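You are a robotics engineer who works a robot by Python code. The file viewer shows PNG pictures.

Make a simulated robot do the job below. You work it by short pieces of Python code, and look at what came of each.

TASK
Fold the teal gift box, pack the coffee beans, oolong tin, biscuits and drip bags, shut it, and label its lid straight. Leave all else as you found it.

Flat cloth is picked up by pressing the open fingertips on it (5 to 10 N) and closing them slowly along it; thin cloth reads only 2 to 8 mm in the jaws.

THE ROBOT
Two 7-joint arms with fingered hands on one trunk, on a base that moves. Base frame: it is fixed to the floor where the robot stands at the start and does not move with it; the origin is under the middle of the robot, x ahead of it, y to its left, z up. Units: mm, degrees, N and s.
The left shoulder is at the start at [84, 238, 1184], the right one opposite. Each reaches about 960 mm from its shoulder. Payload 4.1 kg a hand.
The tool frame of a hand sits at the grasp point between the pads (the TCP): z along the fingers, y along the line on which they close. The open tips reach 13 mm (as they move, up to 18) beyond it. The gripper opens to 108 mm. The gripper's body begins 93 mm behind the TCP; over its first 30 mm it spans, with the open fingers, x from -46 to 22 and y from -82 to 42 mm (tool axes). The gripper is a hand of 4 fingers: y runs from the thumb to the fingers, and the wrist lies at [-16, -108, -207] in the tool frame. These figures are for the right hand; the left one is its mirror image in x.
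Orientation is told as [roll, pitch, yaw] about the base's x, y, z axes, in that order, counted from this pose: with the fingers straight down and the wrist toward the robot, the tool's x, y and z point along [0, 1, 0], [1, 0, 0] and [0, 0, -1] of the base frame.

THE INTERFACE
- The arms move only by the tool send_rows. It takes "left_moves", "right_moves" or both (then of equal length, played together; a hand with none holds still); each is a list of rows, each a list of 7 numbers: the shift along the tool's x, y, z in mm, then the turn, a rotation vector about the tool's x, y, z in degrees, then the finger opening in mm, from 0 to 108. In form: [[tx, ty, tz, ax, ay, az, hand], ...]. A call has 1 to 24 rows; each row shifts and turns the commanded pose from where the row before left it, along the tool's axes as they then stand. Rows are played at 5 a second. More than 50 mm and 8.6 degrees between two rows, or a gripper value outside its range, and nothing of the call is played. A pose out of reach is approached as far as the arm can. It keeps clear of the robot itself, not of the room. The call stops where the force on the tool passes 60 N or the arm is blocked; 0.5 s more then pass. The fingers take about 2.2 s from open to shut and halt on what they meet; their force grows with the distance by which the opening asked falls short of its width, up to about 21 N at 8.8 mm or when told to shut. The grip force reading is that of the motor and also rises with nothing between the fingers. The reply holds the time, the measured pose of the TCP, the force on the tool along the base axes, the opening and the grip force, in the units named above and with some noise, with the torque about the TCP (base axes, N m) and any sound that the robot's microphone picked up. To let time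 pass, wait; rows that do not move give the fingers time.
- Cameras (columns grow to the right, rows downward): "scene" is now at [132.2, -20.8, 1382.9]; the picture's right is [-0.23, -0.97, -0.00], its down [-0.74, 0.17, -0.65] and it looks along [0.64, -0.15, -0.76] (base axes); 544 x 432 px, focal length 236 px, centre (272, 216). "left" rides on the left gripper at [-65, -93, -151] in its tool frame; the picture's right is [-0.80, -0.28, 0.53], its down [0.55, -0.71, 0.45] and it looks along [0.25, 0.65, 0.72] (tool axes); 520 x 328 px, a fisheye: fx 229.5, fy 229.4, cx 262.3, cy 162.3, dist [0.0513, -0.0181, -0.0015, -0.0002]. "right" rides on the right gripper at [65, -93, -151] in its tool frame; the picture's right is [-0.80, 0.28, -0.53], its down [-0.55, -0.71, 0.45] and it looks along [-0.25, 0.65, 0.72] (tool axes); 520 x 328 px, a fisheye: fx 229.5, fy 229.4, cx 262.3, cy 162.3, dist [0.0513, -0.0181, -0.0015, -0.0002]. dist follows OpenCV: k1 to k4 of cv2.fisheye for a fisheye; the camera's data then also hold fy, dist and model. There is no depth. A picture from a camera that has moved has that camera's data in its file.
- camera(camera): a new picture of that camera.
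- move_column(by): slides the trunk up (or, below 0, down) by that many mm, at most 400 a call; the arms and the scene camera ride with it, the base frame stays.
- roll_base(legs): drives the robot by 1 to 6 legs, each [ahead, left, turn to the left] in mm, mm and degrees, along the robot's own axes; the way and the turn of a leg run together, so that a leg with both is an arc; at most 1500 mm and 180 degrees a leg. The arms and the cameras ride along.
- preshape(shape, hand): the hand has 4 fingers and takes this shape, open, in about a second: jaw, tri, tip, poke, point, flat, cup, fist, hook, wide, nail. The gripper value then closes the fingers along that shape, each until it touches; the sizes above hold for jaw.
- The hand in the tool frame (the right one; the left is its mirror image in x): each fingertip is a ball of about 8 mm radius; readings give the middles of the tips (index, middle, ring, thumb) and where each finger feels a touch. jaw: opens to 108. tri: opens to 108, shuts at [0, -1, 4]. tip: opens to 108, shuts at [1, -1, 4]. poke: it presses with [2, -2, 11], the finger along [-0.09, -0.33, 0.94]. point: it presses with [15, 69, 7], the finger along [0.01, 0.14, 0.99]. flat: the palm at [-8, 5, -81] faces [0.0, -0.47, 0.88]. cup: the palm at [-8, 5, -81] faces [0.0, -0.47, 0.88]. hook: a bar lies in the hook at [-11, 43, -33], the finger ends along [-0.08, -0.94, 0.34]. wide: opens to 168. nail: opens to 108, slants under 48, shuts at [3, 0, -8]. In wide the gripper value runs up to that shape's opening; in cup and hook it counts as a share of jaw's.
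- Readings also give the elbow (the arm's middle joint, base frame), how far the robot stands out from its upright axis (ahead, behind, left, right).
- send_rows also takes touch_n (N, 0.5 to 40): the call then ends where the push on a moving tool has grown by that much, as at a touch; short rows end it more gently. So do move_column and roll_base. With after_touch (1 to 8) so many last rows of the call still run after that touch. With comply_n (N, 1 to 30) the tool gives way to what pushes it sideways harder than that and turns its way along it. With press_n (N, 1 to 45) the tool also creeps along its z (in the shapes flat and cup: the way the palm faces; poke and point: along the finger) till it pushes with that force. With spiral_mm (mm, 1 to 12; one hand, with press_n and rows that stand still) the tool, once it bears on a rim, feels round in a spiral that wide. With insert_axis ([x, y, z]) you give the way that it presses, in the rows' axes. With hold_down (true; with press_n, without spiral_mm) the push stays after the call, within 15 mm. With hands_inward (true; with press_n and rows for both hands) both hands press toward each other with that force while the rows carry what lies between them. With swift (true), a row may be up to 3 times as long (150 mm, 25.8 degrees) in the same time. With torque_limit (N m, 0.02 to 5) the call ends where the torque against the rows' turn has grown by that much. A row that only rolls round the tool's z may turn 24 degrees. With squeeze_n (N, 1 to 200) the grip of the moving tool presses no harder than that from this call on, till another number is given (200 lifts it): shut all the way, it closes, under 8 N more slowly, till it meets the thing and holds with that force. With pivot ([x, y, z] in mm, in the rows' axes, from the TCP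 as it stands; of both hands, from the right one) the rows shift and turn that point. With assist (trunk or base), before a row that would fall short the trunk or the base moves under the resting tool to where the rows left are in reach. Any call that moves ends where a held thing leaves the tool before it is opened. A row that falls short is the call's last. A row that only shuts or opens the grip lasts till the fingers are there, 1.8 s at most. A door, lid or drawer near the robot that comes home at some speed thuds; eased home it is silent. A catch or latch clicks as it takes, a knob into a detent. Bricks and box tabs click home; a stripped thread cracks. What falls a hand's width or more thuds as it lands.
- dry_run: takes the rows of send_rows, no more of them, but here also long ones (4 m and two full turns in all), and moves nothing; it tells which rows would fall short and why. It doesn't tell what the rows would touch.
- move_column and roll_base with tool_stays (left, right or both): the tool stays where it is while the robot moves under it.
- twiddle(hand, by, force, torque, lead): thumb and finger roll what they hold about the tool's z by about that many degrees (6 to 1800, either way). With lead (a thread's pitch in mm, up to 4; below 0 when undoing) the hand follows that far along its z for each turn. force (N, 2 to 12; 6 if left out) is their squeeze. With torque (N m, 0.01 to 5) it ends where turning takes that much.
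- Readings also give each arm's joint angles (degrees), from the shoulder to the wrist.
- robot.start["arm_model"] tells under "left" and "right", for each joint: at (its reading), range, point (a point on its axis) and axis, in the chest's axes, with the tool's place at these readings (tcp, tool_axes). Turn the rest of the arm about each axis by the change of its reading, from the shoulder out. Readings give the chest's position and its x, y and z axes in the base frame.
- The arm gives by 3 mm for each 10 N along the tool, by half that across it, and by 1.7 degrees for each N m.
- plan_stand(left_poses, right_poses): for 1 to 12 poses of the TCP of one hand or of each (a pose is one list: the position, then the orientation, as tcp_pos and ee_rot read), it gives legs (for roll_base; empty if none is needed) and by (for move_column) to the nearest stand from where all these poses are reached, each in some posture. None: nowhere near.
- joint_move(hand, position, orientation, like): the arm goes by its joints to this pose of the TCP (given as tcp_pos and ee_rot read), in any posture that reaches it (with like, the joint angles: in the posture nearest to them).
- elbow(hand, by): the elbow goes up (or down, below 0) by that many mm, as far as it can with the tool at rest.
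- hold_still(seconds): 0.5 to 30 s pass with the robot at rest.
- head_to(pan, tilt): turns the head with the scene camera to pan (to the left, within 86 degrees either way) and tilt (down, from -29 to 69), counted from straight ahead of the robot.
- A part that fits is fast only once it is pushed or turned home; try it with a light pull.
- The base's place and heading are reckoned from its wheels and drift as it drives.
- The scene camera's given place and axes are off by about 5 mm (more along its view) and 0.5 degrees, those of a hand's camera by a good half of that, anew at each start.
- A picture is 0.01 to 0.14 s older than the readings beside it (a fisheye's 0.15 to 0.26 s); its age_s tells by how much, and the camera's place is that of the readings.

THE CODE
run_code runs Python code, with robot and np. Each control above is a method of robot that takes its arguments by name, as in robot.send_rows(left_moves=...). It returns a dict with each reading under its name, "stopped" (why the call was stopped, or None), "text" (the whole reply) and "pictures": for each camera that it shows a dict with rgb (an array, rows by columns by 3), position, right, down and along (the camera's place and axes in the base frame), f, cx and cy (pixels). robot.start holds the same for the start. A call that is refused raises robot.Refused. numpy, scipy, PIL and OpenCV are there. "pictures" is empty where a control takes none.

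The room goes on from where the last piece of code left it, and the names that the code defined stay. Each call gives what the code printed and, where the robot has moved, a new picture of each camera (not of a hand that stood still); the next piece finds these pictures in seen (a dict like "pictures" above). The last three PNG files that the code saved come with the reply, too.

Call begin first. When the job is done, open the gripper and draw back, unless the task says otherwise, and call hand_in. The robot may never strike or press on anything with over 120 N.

Request:
begin()

```text
The code runs in /workdir/runs/start0.
time: 0.0
left_tcp_pos: [652.0, 170.7, 974.1]
left_ee_rot: [0.2, 0.1, -0.1]
left_contact_force: [0.0, -0.7, 1.0]
left_ft_torque: [0.01, 0.01, 0.0]
left_gripper_width: 107.5
left_grip_force: 0.2
left_shape: jaw
left_fingertips: [[-8.9, 61.5, 3.7], [10.0, 61.8, 4.4], [27.7, 62.5, -0.1], [7.3, -61.7, 2.0]]
left_joint angles: [41.2, 20.4, -20.1, 115.5, 18.0, -111.2, 38.2]
left_elbow: [359.8, 325.0, 929.4]
right_tcp_pos: [414.1, -666.4, 911.3]
right_ee_rot: [0.1, 0.2, 0.0]
right_contact_force: [-0.3, -0.4, 0.6]
right_ft_torque: [0.01, 0.0, -0.01]
right_gripper_width: 107.6
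right_grip_force: 0.1
right_shape: jaw
right_fingertips: [[9.6, 60.7, 4.3], [-10.1, 62.5, 4.0], [-27.6, 62.3, -0.3], [-7.0, -60.6, 1.9]]
right_joint angles: [-10.5, 50.6, 39.8, 112.5, 63.0, -87.7, -6.9]
right_elbow: [33.0, -547.0, 951.7]
trunk travel left (down, up): [-685.0, 255.0]
robot x, y, heading: [3.6, -0.7, -0.3]
stands out: [734.0, 289.0, 400.0, 722.0]
chest position: [3.3, -1.8, 1178.8]
chest axes: [[1.0, 0.0, -0.0029], [0.0, 1.0, 0.0017], [0.0029, -0.0017, 1.0]]
head pan, tilt: [-13.3, 48.9]
at 0 s; pictures: scene, right, left
```

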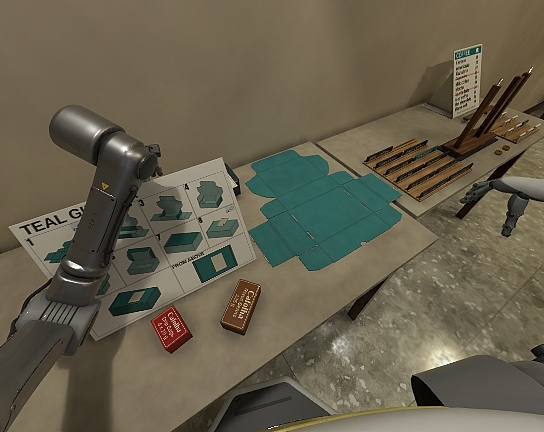

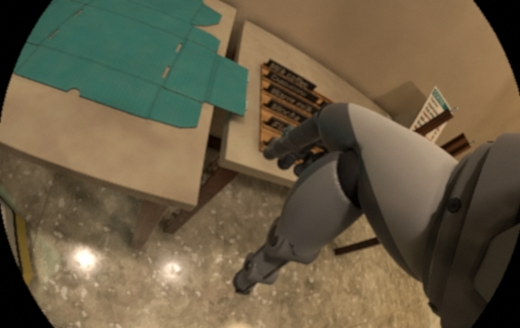

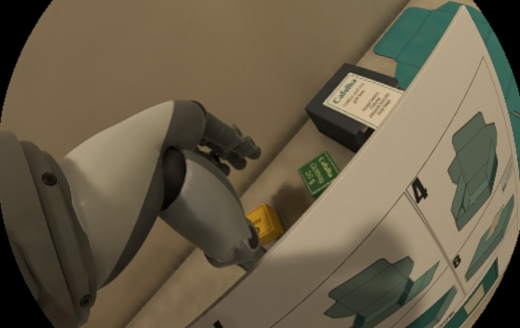

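```python
import numpy as np, cv2, json
from PIL import Image
print(robot.start.keys())
print(robot.start['arm_model'])
for k,p in robot.start['pictures'].items():
    print(k,{a:b for a,b in p.items() if a!='rgb'})
def save(p,name,scale=2,crop=None):
    im=p['rgb'] if isinstance(p,dict) else p
    im=np.asarray(im).astype(np.uint8)
    if crop is not None:
        x0,y0,x1,y1=crop; im=im[y0:y1,x0:x1]
    im=cv2.resize(im,None,fx=scale,fy=scale,interpolation=cv2.INTER_CUBIC)
    Image.fromarray(im).save(name)
save(robot.start['pictures']['scene'],'a.png',3)
import os; print(os.getcwd())
```

```text
dict_keys(['stopped', 'text', 'time', 'left_tcp_pos', 'left_ee_rot', 'left_contact_force', 'left_ft_torque', 'left_gripper_width', 'left_grip_force', 'left_shape', 'left_fingertips', 'left_joint angles', 'left_elbow', 'right_tcp_pos', 'right_ee_rot', 'right_contact_force', 'right_ft_torque', 'right_gripper_width', 'right_grip_force', 'right_shape', 'right_fingertips', 'right_joint angles', 'right_elbow', 'trunk travel left (down, up)', 'robot x, y, heading', 'stands out', 'chest position', 'chest axes', 'head pan, tilt', 'pictures', 'arm_model'])
{'left': {'at': [41.21, 20.4, -20.15, 115.45, 18.02, -111.21, 38.22], 'range': [[-66.0, 170.0], [-23.0, 147.0], [-147.0, 147.0], [2.0, 144.0], [-164.0, 164.0], [-115.0, 115.0], [-172.0, 172.0]], 'point': [[66.6, 167.6, 0.2], [80.9, 239.6, 5.3], [156.7, 271.1, -75.1], [356.1, 328.7, -247.5], [423.1, 268.9, -183.5], [537.0, 191.1, 5.2], [570.3, 191.0, -38.5]], 'axis': [[0.0009, -0.9558, -0.2939], [0.7505, -0.1936, 0.6319], [-0.6598, -0.2743, 0.6996], [-0.223, -0.8176, -0.5308], [-0.3643, 0.575, -0.7326], [-0.4917, -0.7868, -0.373], [-0.6055, 0.0011, 0.7959]], 'slides': [False, False, False, False, False, False, False], 'tcp': [646.2,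 174.6, -201.2], 'tool_axes': [[-0.0008, 1.0, -0.002], [1.0, 0.0008, 0.0046], [0.0046, -0.002, -1.0]]}, 'right': {'at': [-10.5, 50.56, 39.81, 112.55, 62.96, -87.73, -6.95], 'range': [[-66.0, 170.0], [-23.0, 147.0], [-147.0, 147.0], [2.0, 144.0], [-164.0, 164.0], [-115.0, 115.0], [-172.0, 172.0]], 'point': [[66.6, -163.7, 0.8], [62.6, -237.2, 1.2], [45.3, -325.5, -70.1], [30.8, -545.9, -225.3], [122.3, -586.4, -178.9], [298.6, -678.0, -55.8], [331.9, -678.1, -99.6]], 'axis': [[-0.0009, -0.9548, 0.2971], [-0.9838, 0.0541, 0.1711], [-0.1503, -0.7692, -0.6211], [-0.5546, -0.4544, 0.6971], [0.8135, -0.1199, 0.5691], [-0.0962, -0.9928, -0.0716], [0.6054, -0.0012, -0.7959]], 'slides': [False, False, False, False, False, False, False], 'tcp': [407.8, -662.1, -262.3], 'tool_axes': [[0.0, 1.0, -0.0016], [1.0, 0.0, 0.0045], [0.0045, -0.0016, -1.0]]}}
scene {'position': array([ 132.2,  -20.8, 1382.9]), 'right': array([-0.2296, -0.9733, -0.001 ]), 'down': array([-0.7356,  0.1741, -0.6547]), 'along': array([ 0.6373, -0.1496, -0.7559]), 'f': 235.6, 'cx': 272.0, 'cy': 216.0, 'age_s': 0.03}
right {'position': array([ 318.1, -600.4, 1061.3]), 'right': array([ 0.2842, -0.798 ,  0.5314]), 'down': array([-0.7049, -0.5496, -0.4484]), 'along': array([ 0.6498, -0.2471, -0.7188]), 'f': 229.5, 'cx': 262.3, 'cy': 162.3, 'fy': 229.4, 'dist': array([ 0.0513, -0.0181, -0.0015, -0.0002]), 'model': 'fisheye', 'age_s': 0.195}
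left {'position': array([ 558.5,  105.8, 1123.9]), 'right': array([-0.2831, -0.7978, -0.5323]), 'down': array([-0.7074,  0.5485, -0.4459]), 'along': array([ 0.6477,  0.2503, -0.7196]), 'f': 229.5, 'cx': 262.3, 'cy': 162.3, 'fy': 229.4, 'dist': array([ 0.0513, -0.0181, -0.0015, -0.0002]), 'model': 'fisheye', 'age_s': 0.18}
/workdir/runs/start0
at 0 s; pictures: a.png
```

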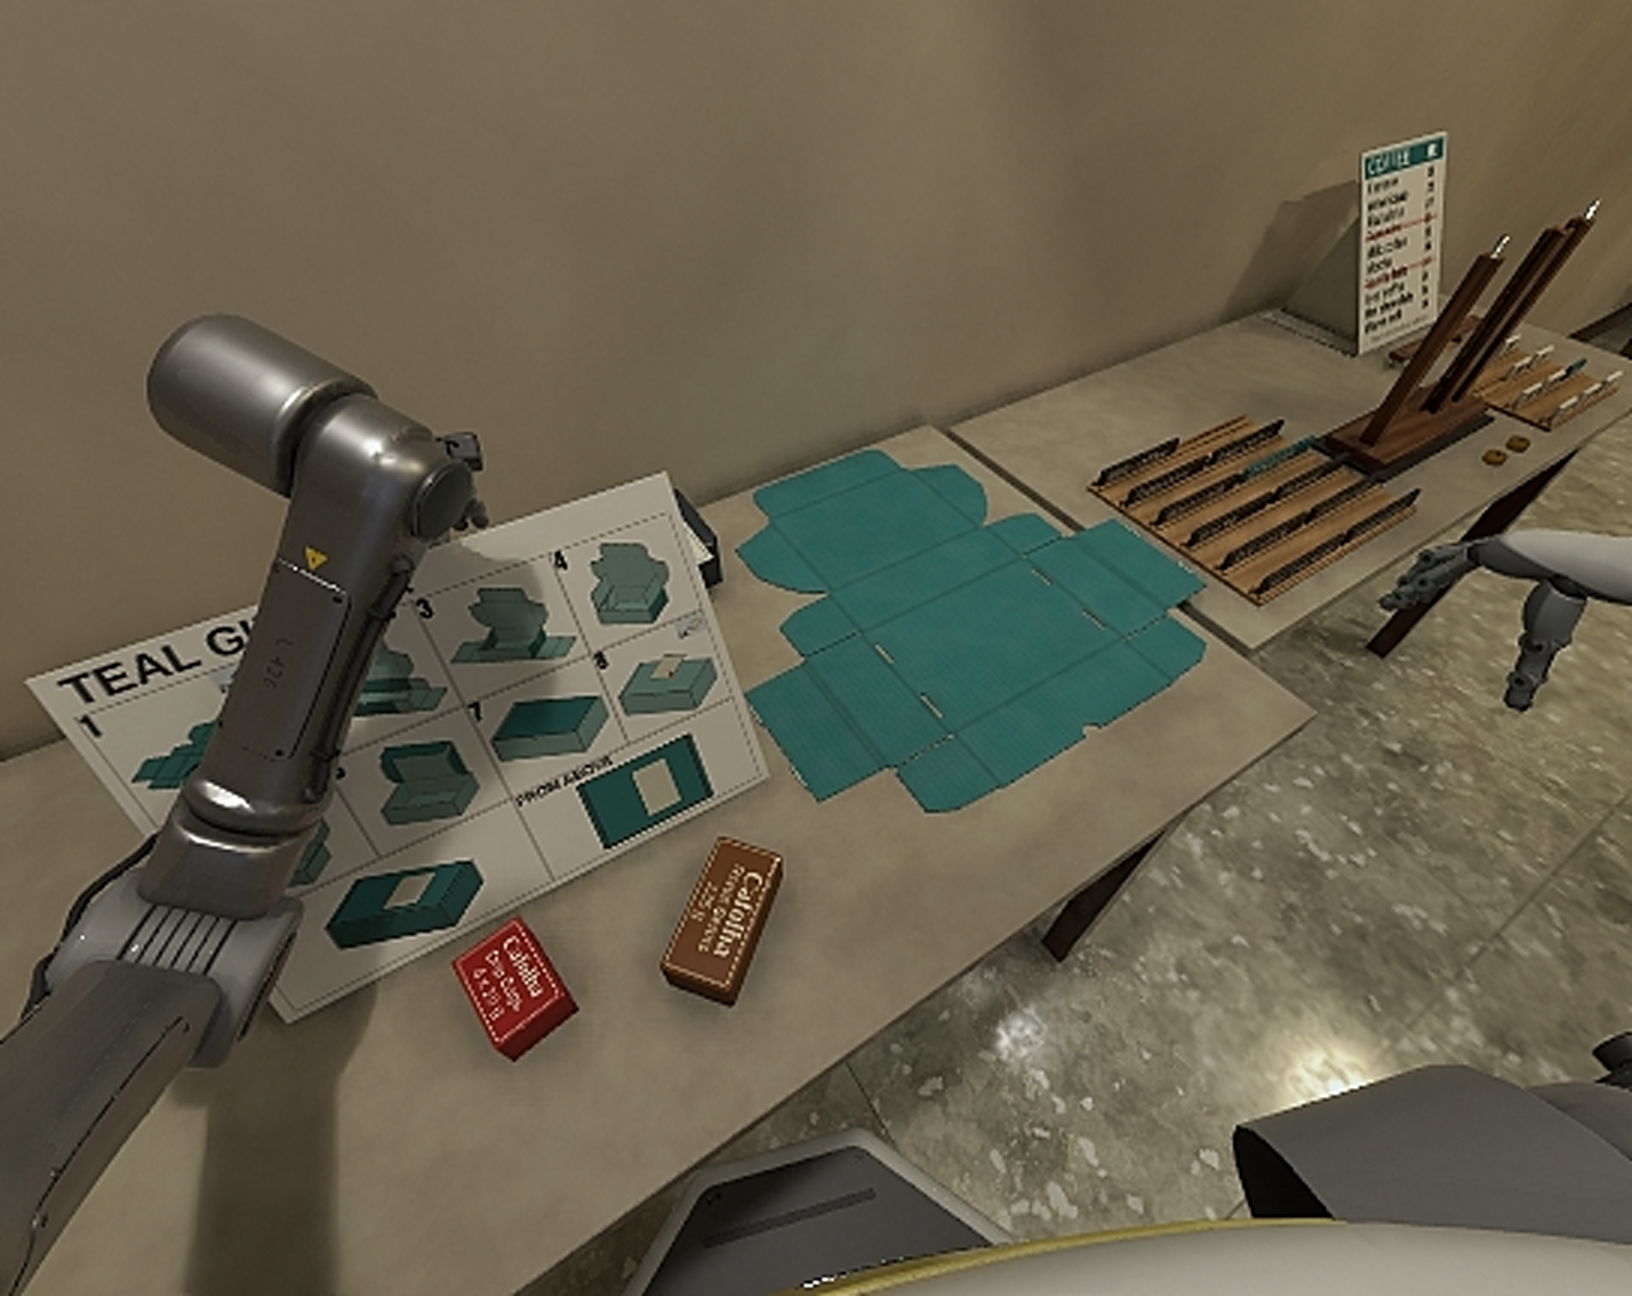

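```python
from scipy.spatial.transform import Rotation as Rot, Slerp
np.set_printoptions(precision=2,suppress=True,linewidth=160)
R0=np.array([[0,1,0],[1,0,0],[0,0,-1.]]).T
def RofE(e): return Rot.from_euler('xyz',e,degrees=True).as_matrix()@R0
def EofR(R): return Rot.from_matrix(R@R0.T).as_euler('xyz',degrees=True)
S={'last':robot.start}
CMD={}
GR={'left':108.,'right':108.}
def upd(r):
    S['last']=r; return r
def pose(h):
    r=S['last']; return np.array(r[h+'_tcp_pos'],float),RofE(r[h+'_ee_rot'])
def brief(r=None,hands=('left','right')):
    r=r or S['last']
    print('t',r['time'],'stopped',r['stopped'])
    for h in hands:
        print(' ',h,np.array(r[h+'_tcp_pos']),np.array(r[h+'_ee_rot']),'F',np.array(r[h+'_contact_force']),'w',r[h+'_gripper_width'],'gf',r[h+'_grip_force'],r[h+'_shape'])
def mkrows(p,R,way,step=40,ang=8):
    """way: list of (pos,R,grip[,n]) -> rows"""
    rows=[]
    for w in way:
        p1,R1,g=np.array(w[0],float),w[1],w[2]
        d=np.linalg.norm(p1-p); rv=Rot.from_matrix(R.T@R1).as_rotvec(); a=np.degrees(np.linalg.norm(rv))
        n=w[3] if len(w)>3 else max(1,int(np.ceil(max(d/step,a/ang)-1e-9)))
        dp=(p1-p)/n; dR=Rot.from_rotvec(rv/n).as_matrix()
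        for i in range(n):
            rows.append([*(R.T@dp),*np.degrees(rv/n),g]); R=R@dR
        p=p1; R=R1
    return [[float(x) for x in r] for r in rows]
def ray(p,u,v):
    if p.get('model')=='fisheye':
        K=np.array([[p['f'],0,p['cx']],[0,p['fy'],p['cy']],[0,0,1.]])
        x,y=cv2.fisheye.undistortPoints(np.array([[[u,v]]],float),K,np.array(p['dist'],float).reshape(4,1))[0,0]
    else: x,y=(u-p['cx'])/p['f'],(v-p['cy'])/p['f']
    d=x*np.array(p['right'])+y*np.array(p['down'])+np.array(p['along']); return np.array(p['position'],float),d/np.linalg.norm(d)
def onz(p,u,v,z):
    o,d=ray(p,u,v); return o+d*(z-o[2])/d[2]
def proj(p,X):
    X=np.atleast_2d(np.array(X,float))-np.array(p['position'])
    c=np.stack([X@np.array(p['right']),X@np.array(p['down']),X@np.array(p['along'])],1)
    if p.get('model')=='fisheye':
        r=np.hypot(c[:,0],c[:,1])+1e-12; th=np.arctan2(r,c[:,2]); k=p['dist']
        td=th*(1+k[0]*th**2+k[1]*th**4+k[2]*th**6+k[3]*th**8)
        return np.stack([p['f']*td*c[:,0]/r+p['cx'],p['fy']*td*c[:,1]/r+p['cy']],1)
    return np.stack([p['f']*c[:,0]/c[:,2]+p['cx'],p['f']*c[:,1]/c[:,2]+p['cy']],1)
def tri(obs):
    A=np.zeros((3,3));b=np.zeros(3)
    rs=[ray(*o) for o in obs]
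    for o,d in rs:
        M=np.eye(3)-np.outer(d,d);A+=M;b+=M@o
    X=np.linalg.solve(A,b)
    return X,[float(np.round(np.linalg.norm(np.cross(X-o,d)),1)) for o,d in rs]
def cam(c):
    r=robot.camera(camera=c); return r['pictures'][c]
ps=robot.start['pictures']
sc=ps['scene'];rc=ps['right']
# blank points
print(tri([(sc,1092/3,728/3),(rc,74,92)]))
print(tri([(sc,1315/3,713/3),(rc,190,207)]))
print(tri([(sc,1205/3,582/3),(rc,245,116)]))
print(robot.dry_run(left_moves=mkrows(*pose('left'),[((652,171,1050),R0,108,1),((500,450,1050),R0,108,1)]))['text'])
```

```text
(array([ 473.02, -391.8 ,  780.48]), [3.4, 3.4])
(array([ 435.28, -628.29,  778.76]), [1.5, 1.5])
(array([ 637.16, -630.37,  781.61]), [3.0, 3.0])
every row is in reach
left fingertips at the last pose, as now bent (base frame): [[559.0, 443.0, 1045.0], [560.0, 462.0, 1045.0], [560.0, 480.0, 1049.0], [437.0, 458.0, 1047.0]]
at 0 s; pictures: scene
```

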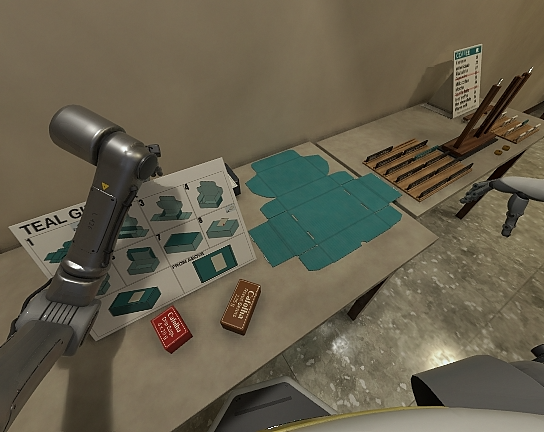

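```python
for n,(u,v) in dict(cardBL=(96,341),cardBR=(256,259),tableNR=(438,238),tableFR=(310,141),tableN=(175,431),tableF=(0,254),beans=(240,306),drip=(172,330)).items():
    print(n,onz(sc,u,v,780))
def go(h,way,step=40,ang=8,quiet=False,**kw):
    p,R=pose(h)
    rows=mkrows(p,R,way,step,ang)
    r=None
    for i in range(0,len(rows),24):
        r=upd(robot.send_rows(**{h+'_moves':rows[i:i+24]},**kw))
        if r['stopped']: break
    GR[h]=way[-1][2]
    if not quiet: brief(r,(h,))
    return r
r=go('left',[((652,171,1080),R0,108),((480,520,1080),R0,108)])
print(r['text'])
r=upd(robot.head_to(pan=10,tilt=42))
p=cam('scene'); save(p,'a.png',3)
```

```text
cardBL [361.07 345.5  780.  ]
cardBR [489.42 -56.43 780.  ]
tableNR [ 432.15 -624.71  780.  ]
tableFR [1050.82 -419.33  780.  ]
tableN [159.18 161.9  780.  ]
tableF [681.41 681.48 780.  ]
beans [364.45   8.63 780.  ]
drip [345.2  174.73 780.  ]
t 3.9 stopped None
  left [ 476.   522.3 1080.6] [ 0.  -0.1  0. ] F [-0.5 -0.3  0.3] w 107.5 gf 0.0 jaw
time: 3.9
left_tcp_pos: [476.0, 522.3, 1080.6]
left_ee_rot: [0.0, -0.1, 0.0]
left_contact_force: [-0.5, -0.3, 0.3]
left_ft_torque: [-0.01, 0.0, 0.01]
left_gripper_width: 107.5
left_grip_force: 0.0
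left_shape: jaw
left_fingertips: [[-8.9, 61.5, 3.7], [10.0, 61.8, 4.4], [27.7, 62.5, -0.1], [7.3, -61.7, 2.0]]
left_joint angles: [-5.0, 78.3, 30.8, 127.4, 76.8, -85.6, 29.7]
left_elbow: [78.9, 619.0, 1112.9]
right_tcp_pos: [412.9, -664.6, 911.3]
right_ee_rot: [0.1, 0.2, 0.0]
right_contact_force: [-0.7, 0.1, -0.5]
right_ft_torque: [-0.01, -0.01, 0.01]
right_gripper_width: 107.6
right_grip_force: 0.0
right_shape: jaw
right_fingertips: [[9.6, 60.7, 4.3], [-10.1, 62.5, 4.0], [-27.6, 62.3, -0.3], [-7.0, -60.6, 1.9]]
right_joint angles: [-10.3, 50.8, 39.7, 112.3, 63.1, -87.9, -6.9]
right_elbow: [35.0, -545.3, 950.0]
left joints allow a turn about the tool's z of: [200.0, -130.0]
trunk travel left (down, up): [-685.0, 255.0]
robot x, y, heading: [3.6, -0.7, -0.3]
stands out: [558.0, 289.0, 693.0, 721.0]
chest position: [1.2, -0.8, 1176.1]
chest axes: [[1.0, 0.0001, -0.0018], [-0.0001, 1.0, 0.0002], [0.0018, -0.0002, 1.0]]
head pan, tilt: [-13.3, 48.9]
at 5 s; pictures: scene, left, a.png
```

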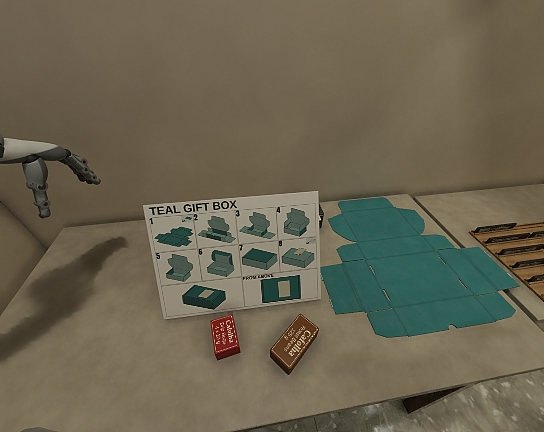

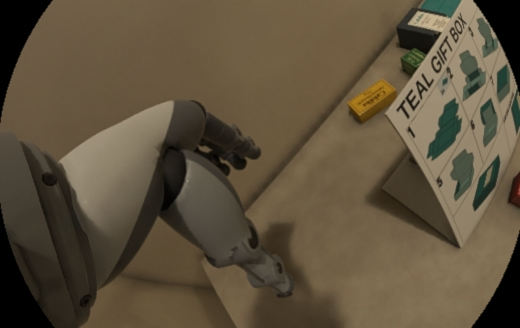

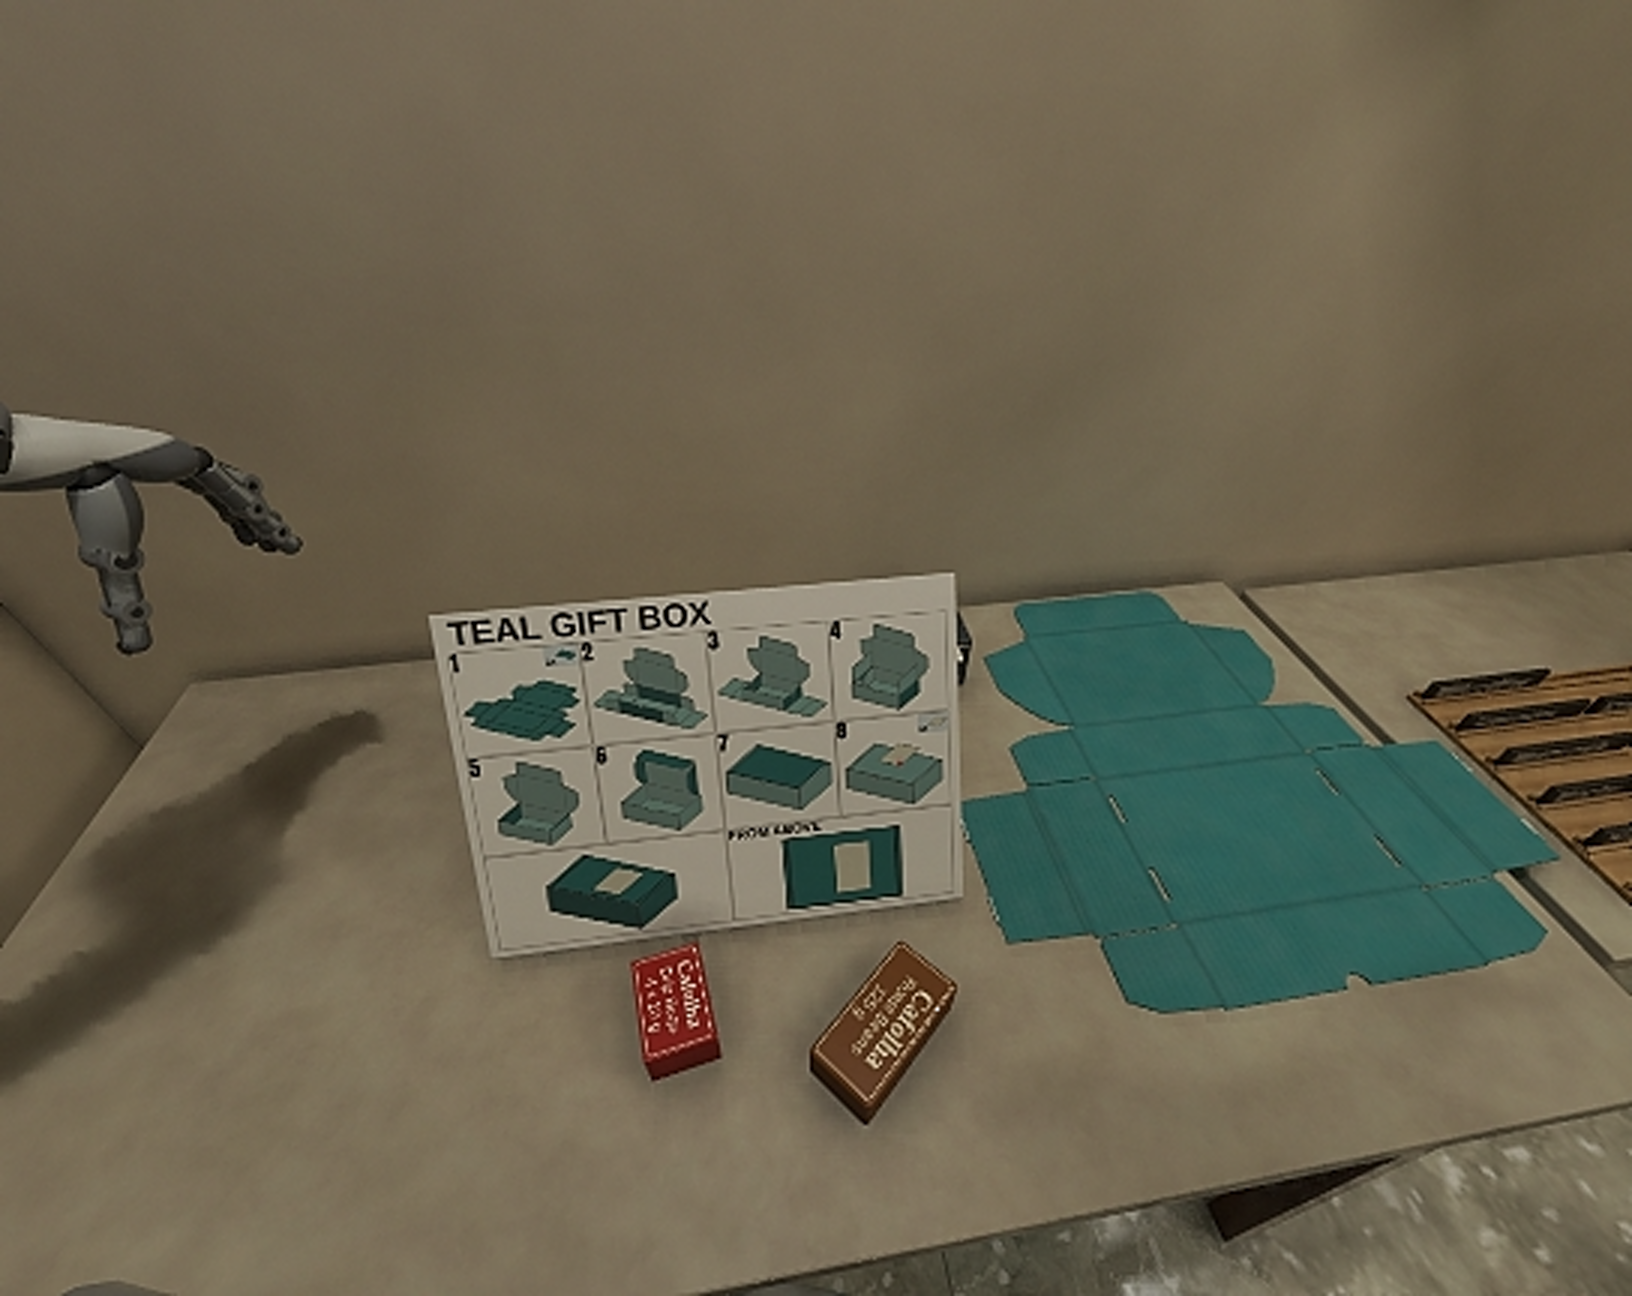

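```python
s1=p; l1=seen['left']
print('cardTL',tri([(s1,430/3,615/3),(l1,385,113)]))
print('cardBL',tri([(s1,492/3,958/3),(l1,461,247)]))
print('cardTR',tri([(s1,955/3,573/3),(ps['left'],465,5)]))
for n,(u,v) in dict(cardBL=(492,958),cardBR=(962,898),tFL=(190,684),tFR=(1224,582),tN1=(755,1292),tN2=(1630,1103)).items():
    print(n,onz(s1,u/3,v/3,780))
print('yellow',onz(l1,371,98,815),'green',onz(ps['left'],320,172,830),'label',onz(ps['left'],363,98,840))
save(l1,'a.png',3); save(ps['left'],'b.png',3)
```

```text
cardTL (array([ 509.88,  386.33, 1042.12]), [3.3, 3.3])
cardBL (array([364.38, 338.04, 780.8 ]), [4.4, 4.4])
cardTR (array([ 638.38,  -17.27, 1042.28]), [4.0, 4.0])
cardBL [360.6  340.19 780.  ]
cardBR [487.86 -61.07 780.  ]
tFL [608.76 875.75 780.  ]
tFR [1047.48 -422.36  780.  ]
tN1 [190.11  64.01 780.  ]
tN2 [ 407.25 -560.46  780.  ]
yellow [730.01 294.81 815.  ] green [741.43 129.17 830.  ] label [805.33   5.29 840.  ]
at 5 s; pictures: a.png, b.png
```

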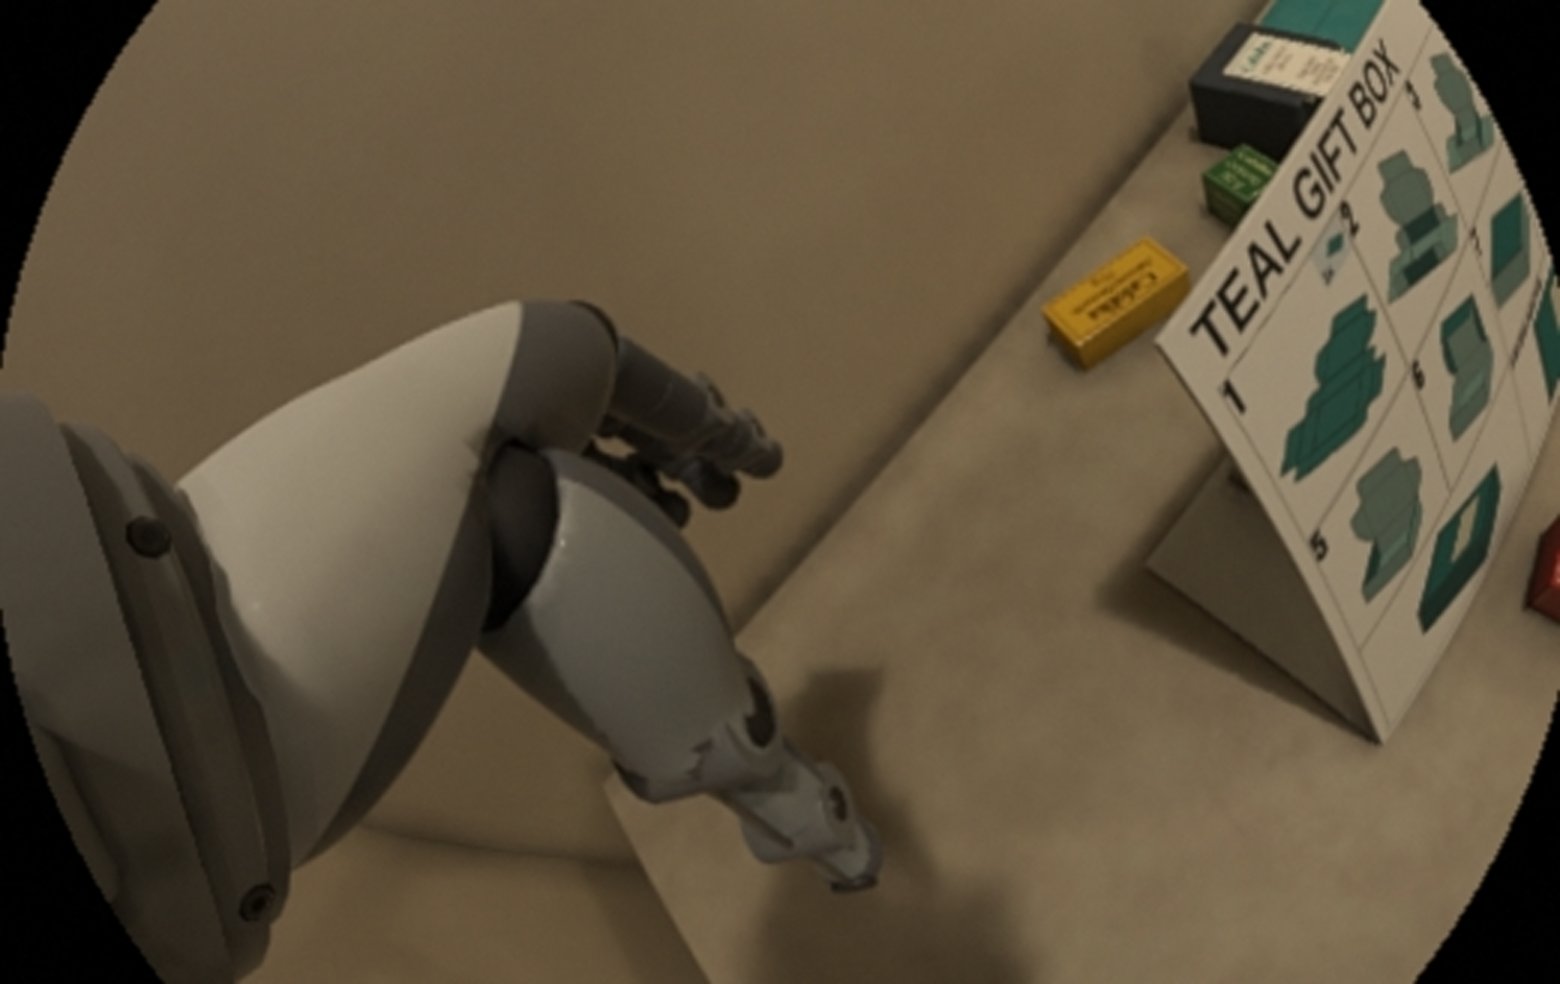

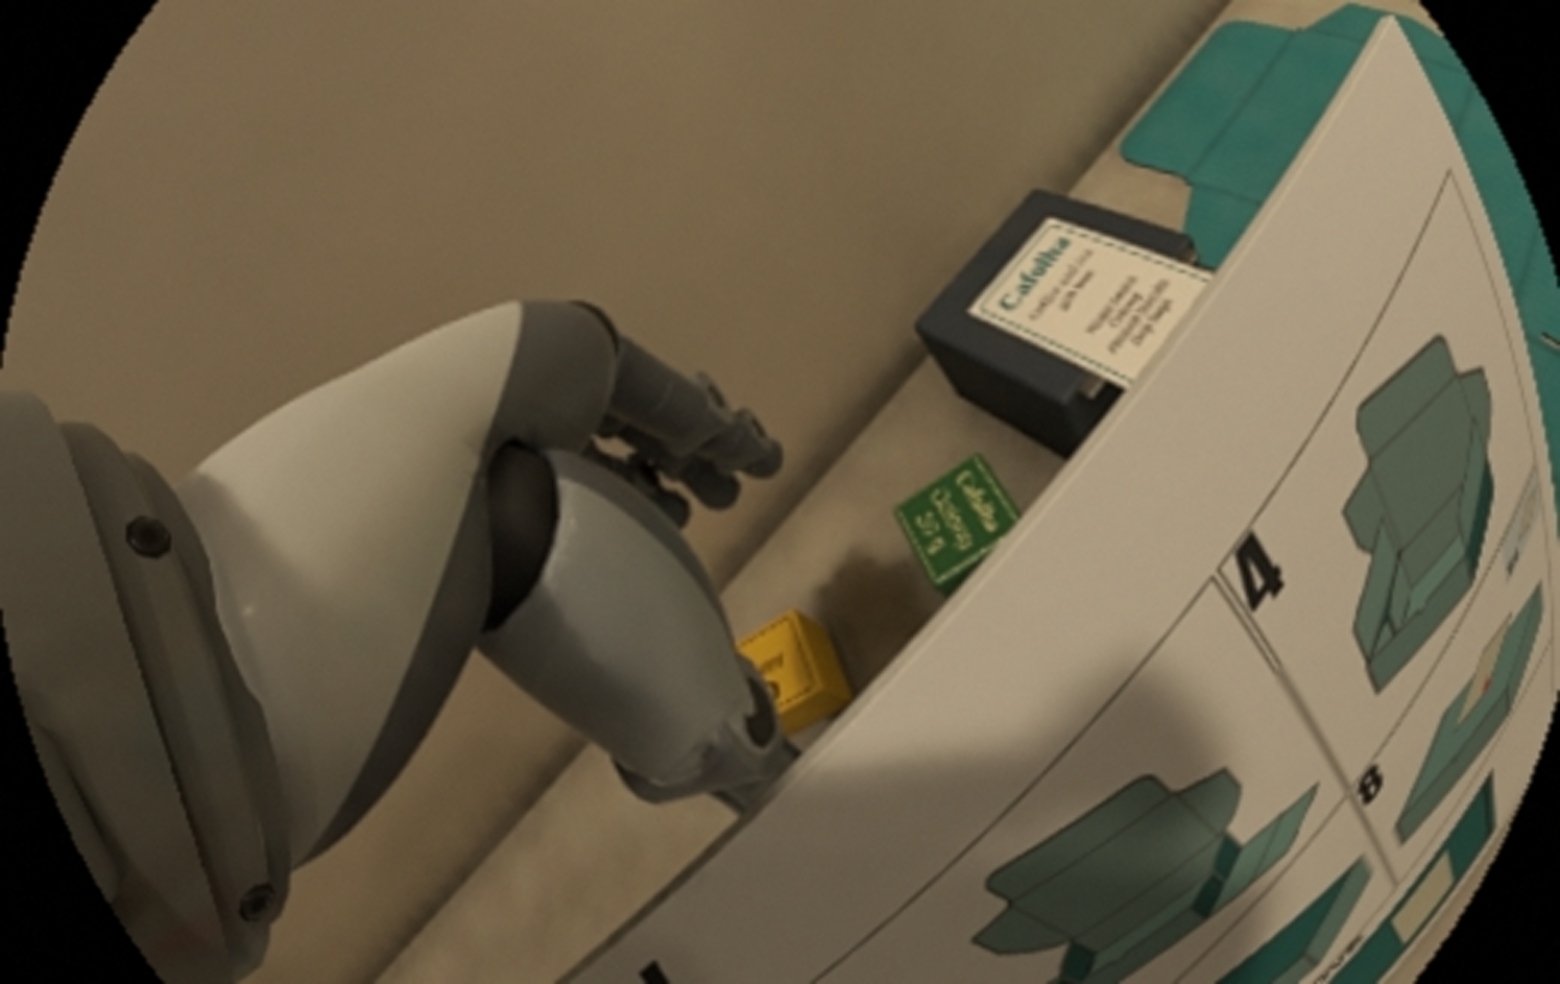

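```python
r=go('right',[((400,-600,1080),R0,108)])
r=upd(robot.roll_base(legs=[[-130,-40,0],[0,0,19.1]]))
print(r['text'])
r=upd(robot.head_to(pan=0,tilt=55))
```

```text
t 7.2 stopped None
  right [ 395.8 -598.8 1080.9] [0.1 0.2 0. ] F [-0.1  0.4  0.7] w 107.6 gf 0.1 jaw
time: 9.7
left_tcp_pos: [161.1, 604.5, 1081.5]
left_ee_rot: [0.0, -0.1, 18.0]
left_contact_force: [-0.3, 0.2, 0.0]
left_ft_torque: [-0.03, 0.01, 0.03]
left_gripper_width: 107.5
left_grip_force: 0.0
left_shape: jaw
left_fingertips: [[-8.9, 61.5, 3.7], [10.0, 61.8, 4.4], [27.7, 62.5, -0.1], [7.3, -61.7, 2.0]]
left_joint angles: [-5.0, 78.2, 30.5, 127.4, 76.5, -85.4, 29.7]
left_elbow: [-242.9, 572.0, 1114.1]
right_tcp_pos: [430.6, -486.3, 1079.1]
right_ee_rot: [-0.1, -0.1, 18.0]
right_contact_force: [-0.4, 0.1, 0.9]
right_ft_torque: [0.01, 0.01, 0.01]
right_gripper_width: 107.6
right_grip_force: 0.1
right_shape: jaw
right_fingertips: [[9.6, 60.7, 4.3], [-10.1, 62.5, 4.0], [-27.6, 62.3, -0.3], [-7.0, -60.6, 1.9]]
right_joint angles: [-12.7, 67.0, 50.9, 125.1, 79.8, -97.1, 14.0]
right_elbow: [87.6, -600.3, 1055.1]
trunk travel left (down, up): [-686.0, 254.0]
robot x, y, heading: [-133.4, -34.9, 18.2]
stands out: [558.0, 289.0, 693.0, 671.0]
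chest position: [-129.2, -39.9, 1179.0]
chest axes: [[0.9513, 0.3083, -0.0018], [-0.3083, 0.9513, 0.0004], [0.0019, 0.0002, 1.0]]
head pan, tilt: [10.0, 41.9]
at 11 s; pictures: scene, right, left
```

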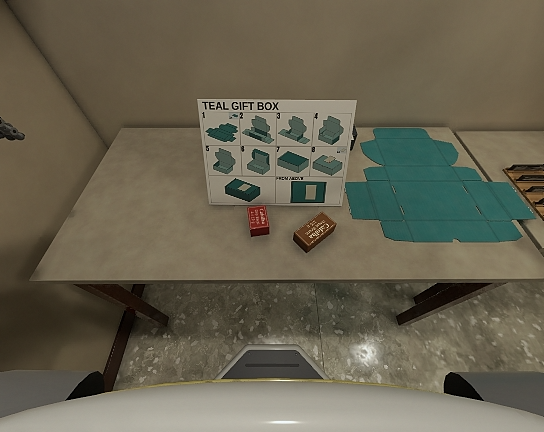

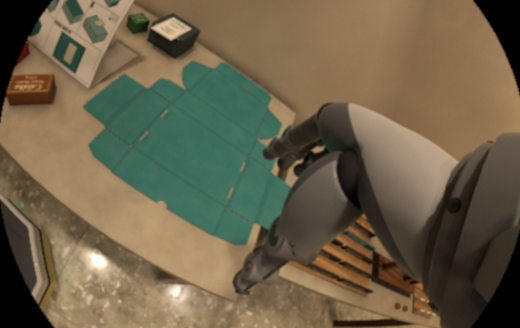

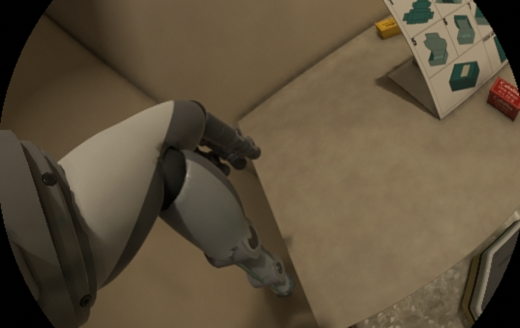

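```python
def Rz(a): return Rot.from_euler('z',a,degrees=True).as_matrix()
def Ry(a): return Rot.from_euler('y',a,degrees=True).as_matrix()
def Rx(a): return Rot.from_euler('x',a,degrees=True).as_matrix()
WF={'th':18.8,'o':np.zeros(3)}   # base = Rz(th)@W + o
def b2w(X): return Rz(-WF['th'])@(np.array(X,float)-WF['o'])
def w2b(X): return Rz(WF['th'])@np.array(X,float)+WF['o']
def picW(p):
    q=dict(p); A=Rz(-WF['th'])
    q['position']=b2w(p['position'])
    for k in('right','down','along'): q[k]=A@np.array(p[k])
    return q
def pose(h,r=None):
    r=r or S['last']; return b2w(r[h+'_tcp_pos']),Rz(-WF['th'])@RofE(r[h+'_ee_rot'])
def force(h,r=None):
    r=r or S['last']; return Rz(-WF['th'])@np.array(r[h+'_contact_force'])
def tips(h,r=None):
    r=r or S['last']; p,R=pose(h,r); return p+np.array(r[h+'_fingertips'])@R.T
def brief(r=None,hands=('left','right')):
    r=r or S['last']
    print('t',r['time'],'stopped',r['stopped'])
    for h in hands:
        p,R=pose(h,r)
        print(' ',h,p.round(1),EofR(R).round(1),'F',force(h,r).round(1),'w',r[h+'_gripper_width'],'gf',r[h+'_grip_force'],r[h+'_shape'],'elb',b2w(r[h+'_elbow']).round(0))
    for ln in r['text'].split('\n'):
        if any(s in ln.lower() for s in('sound','click','thud','touch','short','hear')): print('   >',ln)
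def cam(c):
    r=robot.camera(camera=c); return picW(r['pictures'][c])
def E(r,p,y): return RofE([r,p,y])
s2=picW(seen['scene'])
for n,(u,v) in dict(tNL=(29,279),tFL=(121,127),tFR=(449,127),tN=(540,281),cardBL=(208,205),cardBR=(341,207)).items(): print(n,onz(s2,u,v,780))
print('floor corner',onz(s2,128,318,0),onz(s2,108,372,0))
print('base nose',onz(s2,247,345,250),onz(s2,297,345,250))
print('robot',b2w([-133.4,-34.9,0]))
brief()
save(s2,'a.png',3)
```

```text
tNL [216.12 631.09 780.  ]
tFL [871.48 622.98 780.  ]
tFR [ 850.6  -752.34  780.  ]
tN [ 190.84 -693.2   780.  ]
cardBL [452.3  200.04 780.  ]
cardBR [ 437.91 -222.63  780.  ]
floor corner [283.24 786.23   0.  ] [ 37.1 801.    0. ]
base nose [115.17 106.43 250.  ] [ 112.   -104.33  250.  ]
robot [-137.53    9.95    0.  ]
t 10.8 stopped None
  left [ 347.6  520.3 1081.4] [ 0.1  0.  -0.9] F [0.  0.3 0.9] w 107.5 gf 0.0 jaw elb [ -48.  621. 1116.]
  right [ 250.1 -600.3 1080.3] [ 0.1 -0.2 -0.9] F [-0.1 -0.6  0.1] w 107.6 gf 0.1 jaw elb [-109. -594. 1051.]
at 11 s; pictures: a.png
```

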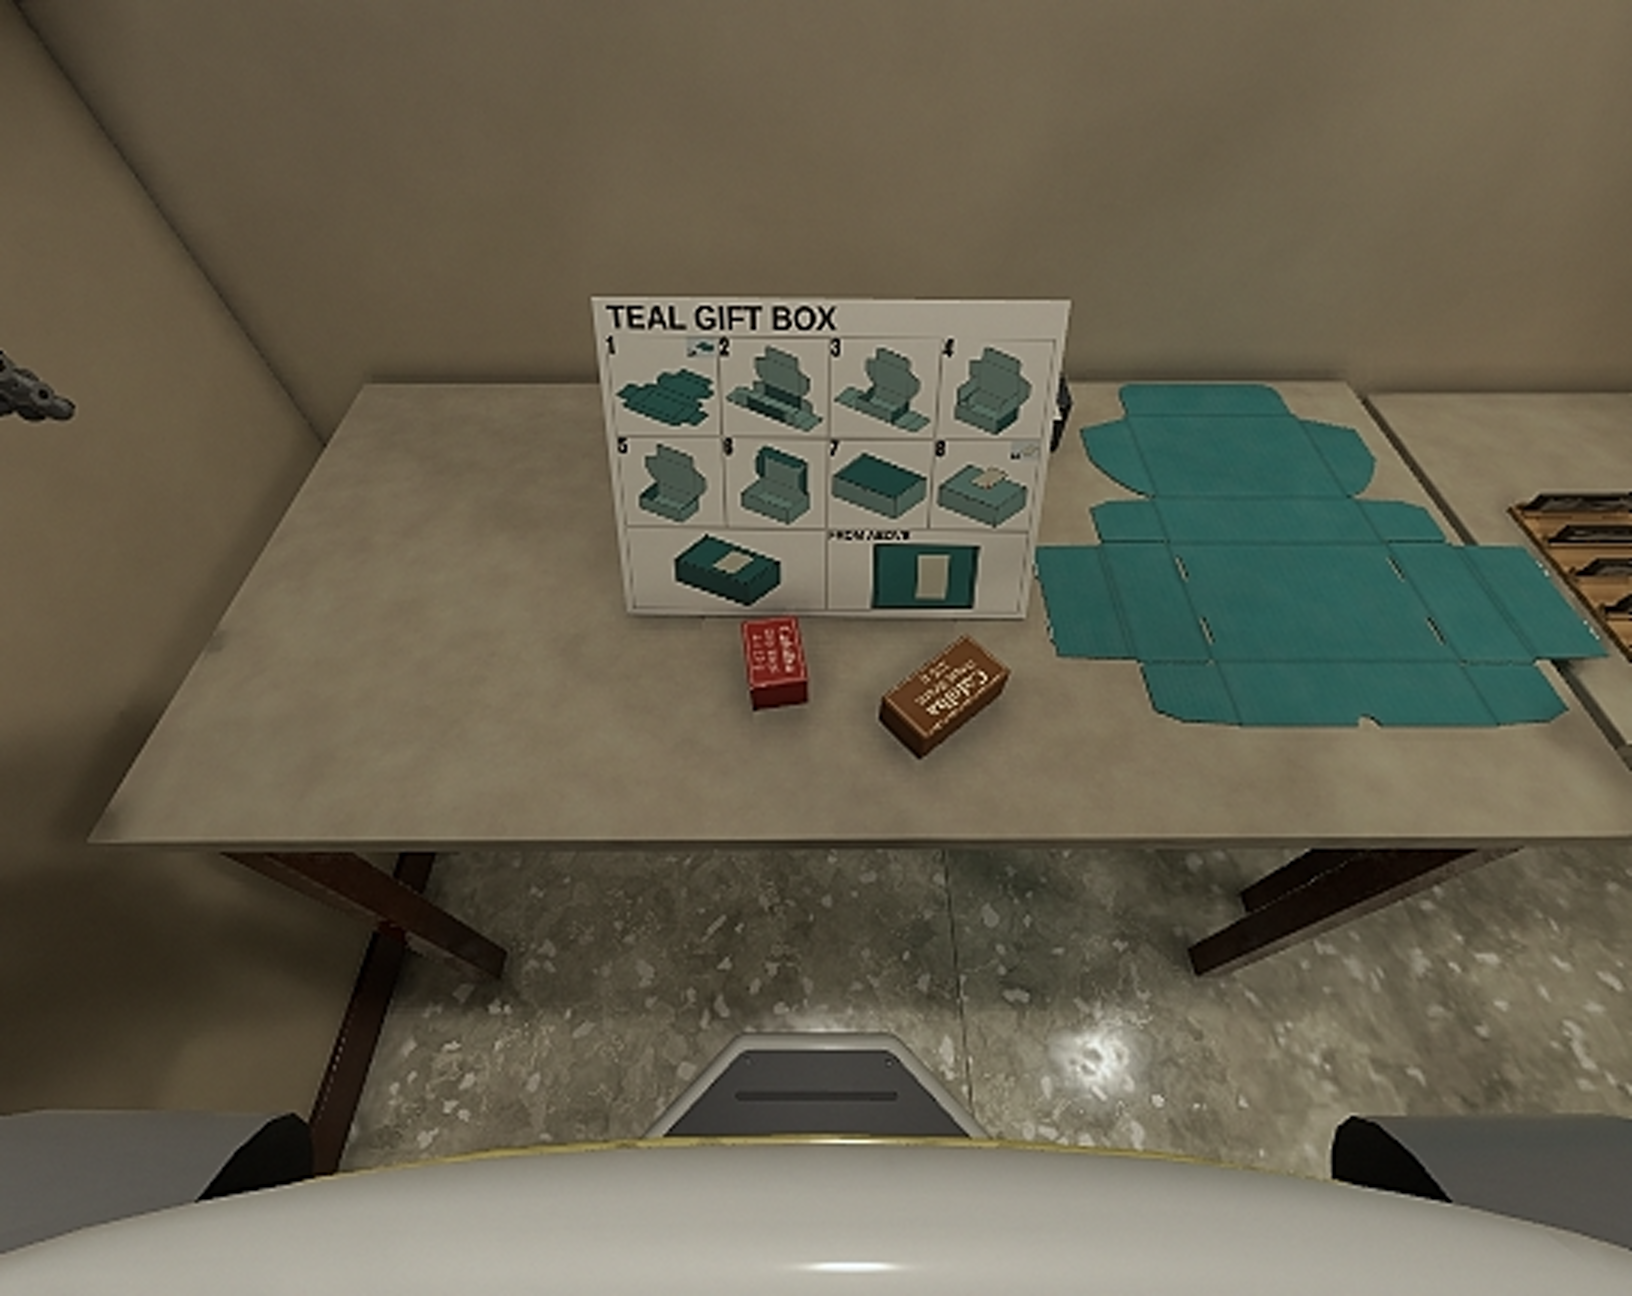

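```python
CAMT={'right':np.array([65,-93,-151.]),'left':np.array([-65,-93,-151.])}
def warp(p,O,ex,ey,w,h,res):
    """image whose pixel (i,j) shows O+ex*j*res+ey*i*res"""
    jj,ii=np.meshgrid(np.arange(int(w/res)),np.arange(int(h/res)))
    X=np.array(O,float)+jj.reshape(-1,1)*res*np.array(ex,float)+ii.reshape(-1,1)*res*np.array(ey,float)
    uv=proj(p,X).astype(np.float32)
    return cv2.remap(np.asarray(p['rgb']).astype(np.uint8),uv[:,0].reshape(ii.shape),uv[:,1].reshape(ii.shape),cv2.INTER_CUBIC)
def camavg(c,n=4):
    ps_=[cam(c) for i in range(n)]
    q=dict(ps_[-1]); q['rgb']=np.clip(np.mean([np.asarray(x['rgb'],float) for x in ps_],0)+.5,0,255).astype(np.uint8)
    for k in('position','right','down','along'): q[k]=np.mean([x[k] for x in ps_],0)
    return q
def sharp(im,s=3,a=1.0):
    b=cv2.GaussianBlur(im,(0,0),s); return cv2.addWeighted(im,1+a,b,-a,0)
def dry(h,way,show=True):
    p,R=pose(h)
    rows=mkrows(p,R,[(w[0],w[1],w[2],1) for w in way])
    t=robot.dry_run(**{h+'_moves':rows})['text']
    if show: print(t)
    return t
Rv=E(0,-35,-12)
def camat(h,c,R): return np.array(c,float)-R@CAMT[h]
nrm=np.array([-0.862,0,0.507])
c1=np.array([545,-110,945])+nrm*250
t1=camat('right',c1,Rv); print(t1)
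dry('right',[((250,-400,1080),Rv,0),(t1+[-60,0,40],Rv,0),(t1,Rv,0)])
```

```text
[ 475.22 -207.43 1001.4 ]
right hand would fall short: row 1, 2, 3 (row 1: joint 4 at its end (1 is at the shoulder); short by 125.0 mm and 23.0 degrees; another posture of the arm reaches the last pose; with assist the robot looks for a place from which the rows are in reach)
right fingertips at the last pose, as now bent (base frame): [[567.0, -27.0, 1032.0], [570.0, -46.0, 1033.0], [570.0, -64.0, 1036.0], [469.0, -55.0, 964.0]]
at 11 s; pictures: scene
```

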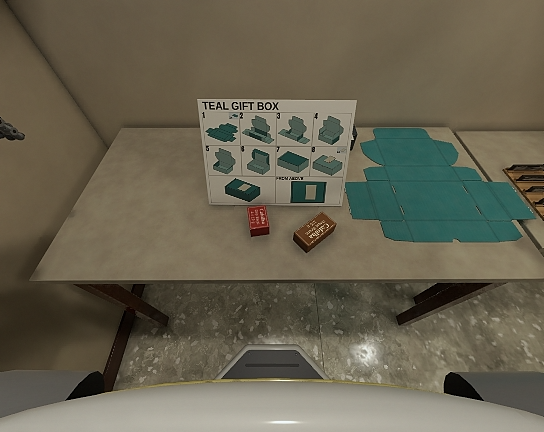

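```python
AM=robot.start['arm_model']
from scipy.optimize import least_squares
def fk_chest(h,q):
    m=AM[h]; R=np.eye(3); t=np.zeros(3); pts=[];axs=[]
    for i in range(7):
        a=np.array(m['axis'][i]); a=a/np.linalg.norm(a); pt=np.array(m['point'][i])
        pts.append(R@pt+t); axs.append(R@a)
        Ri=Rot.from_rotvec(a*np.radians(q[i]-m['at'][i])).as_matrix()
        t=R@(pt-Ri@pt)+t; R=R@Ri
    return R@np.array(m['tcp'])+t, R@np.array(m['tool_axes']).T, np.array(pts),np.array(axs)
def chestW(r=None):
    r=r or S['last']; return b2w(r['chest position']),Rz(-WF['th'])@np.array(r['chest axes']).T
def fk(h,q,ch=None):
    c,C=ch or chestW(); p,R,pts,axs=fk_chest(h,q); return c+C@p,C@R,c+pts@C.T,axs@C.T
def ik(h,p,R,q0=None,ch=None,marg=3,wq=0.02):
    ch=ch or chestW(); q0=np.array(S['last'][h+'_joint angles'] if q0 is None else q0,float)
    rg=np.array(AM[h]['range']); lo,hi=rg[:,0]+marg,rg[:,1]-marg
    def f(q):
        a,B,_,_=fk(h,q,ch); return np.r_[a-p,np.degrees(Rot.from_matrix(B@R.T).as_rotvec())*4,wq*(q-q0)]
    s=least_squares(f,np.clip(q0,lo+.01,hi-.01),bounds=(lo,hi),max_nfev=60)
    return s.x,np.linalg.norm(s.fun[:3]),np.linalg.norm(s.fun[3:6])/4
for h in('left','right'):
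    a,B,pts,_=fk(h,S['last'][h+'_joint angles']); print(a,pose(h)[0],EofR(B)); print(pts)
print(chestW())
print(ik('right',t1,Rv))
dry('right',[((400,-450,1080),R0,0),((400,-300,1080),E(0,-15,0),0),(t1+[-30,0,40],Rv,0),(t1,Rv,0)])
```

```text
[ 344.3   520.73 1082.49] [ 347.63  520.33 1081.4 ] [-0.08 -0.27 -0.89]
[[ -66.04  170.75 1179.1 ]
 [ -66.77  244.33 1179.09]
 [ -69.85  356.76 1155.59]
 [ -48.75  622.56 1114.21]
 [  44.9   595.9  1165.97]
 [ 235.36  538.88 1288.89]
 [ 268.66  538.27 1245.2 ]]
[ 246.55 -598.33 1083.51] [ 250.08 -600.32 1080.3 ] [-0.1  -0.44 -0.92]
[[ -71.23 -160.51 1179.67]
 [ -77.2  -233.88 1180.23]
 [ -95.15 -338.74 1137.07]
 [-113.66 -595.   1054.23]
 [ -30.9  -600.75 1126.91]
 [ 136.44 -612.45 1289.65]
 [ 169.88 -613.09 1245.97]]
(array([-135.26,    4.21, 1179.  ]), array([[ 1.  ,  0.02,  0.  ],
       [-0.02,  1.  , -0.  ],
       [-0.  ,  0.  ,  1.  ]]))
(array([ 25.02,  24.42, -31.8 , 130.09, -21.14, -90.31,  48.72]), np.float64(0.020806318251099336), np.float64(0.005005892755370083))
right hand would fall short: row 3, 4 (row 3: joint 1, 2 at its end (1 is at the shoulder); short by 22.0 mm and 5.0 degrees; another posture of the arm reaches the last pose; with assist the robot looks for a place from which the rows are in reach)
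right fingertips at the last pose, as now bent (base frame): [[567.0, -27.0, 1032.0], [570.0, -46.0, 1033.0], [570.0, -64.0, 1036.0], [469.0, -55.0, 964.0]]
at 11 s; pictures: scene
```

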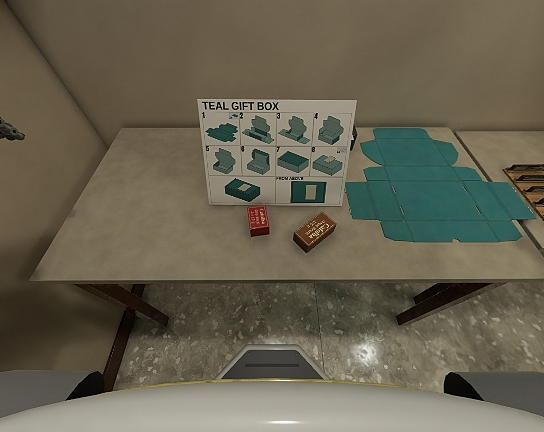

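```python
r=upd(robot.move_column(by=120)); brief()
r=go('right',[((330,-450,1060),R0,0)]); print(r['right_joint angles'])
dry('right',[((400,-300,1050),E(0,-15,0),0),(t1+[-30,0,40],Rv,0),(t1,Rv,0)])
```

```text
t 12.9 stopped None
  left [ 348.7  518.8 1201. ] [ 0.1  0.  -0.9] F [0.5 0.7 0. ] w 107.5 gf 0.0 jaw elb [ -45.  622. 1232.]
  right [ 250.3 -601.5 1200. ] [ 0.1 -0.2 -0.9] F [-0.1 -0.6  0.3] w 107.6 gf 0.2 jaw elb [-113. -594. 1173.]
t 14.6 stopped None
  right [ 326.4 -447.6 1058. ] [-0.4  0.1 -0.2] F [-0.4  0.4  0.6] w 59.6 gf 0.0 jaw elb [ -69. -569. 1107.]
[-4.7, 59.4, 11.1, 138.3, 50.5, -85.6, 33.4]
every row is in reach
right fingertips at the last pose, as now bent (base frame): [[550.0, -30.0, 1022.0], [553.0, -48.0, 1023.0], [553.0, -65.0, 1026.0], [492.0, -48.0, 981.0]]
at 15 s; pictures: scene, right, left
```

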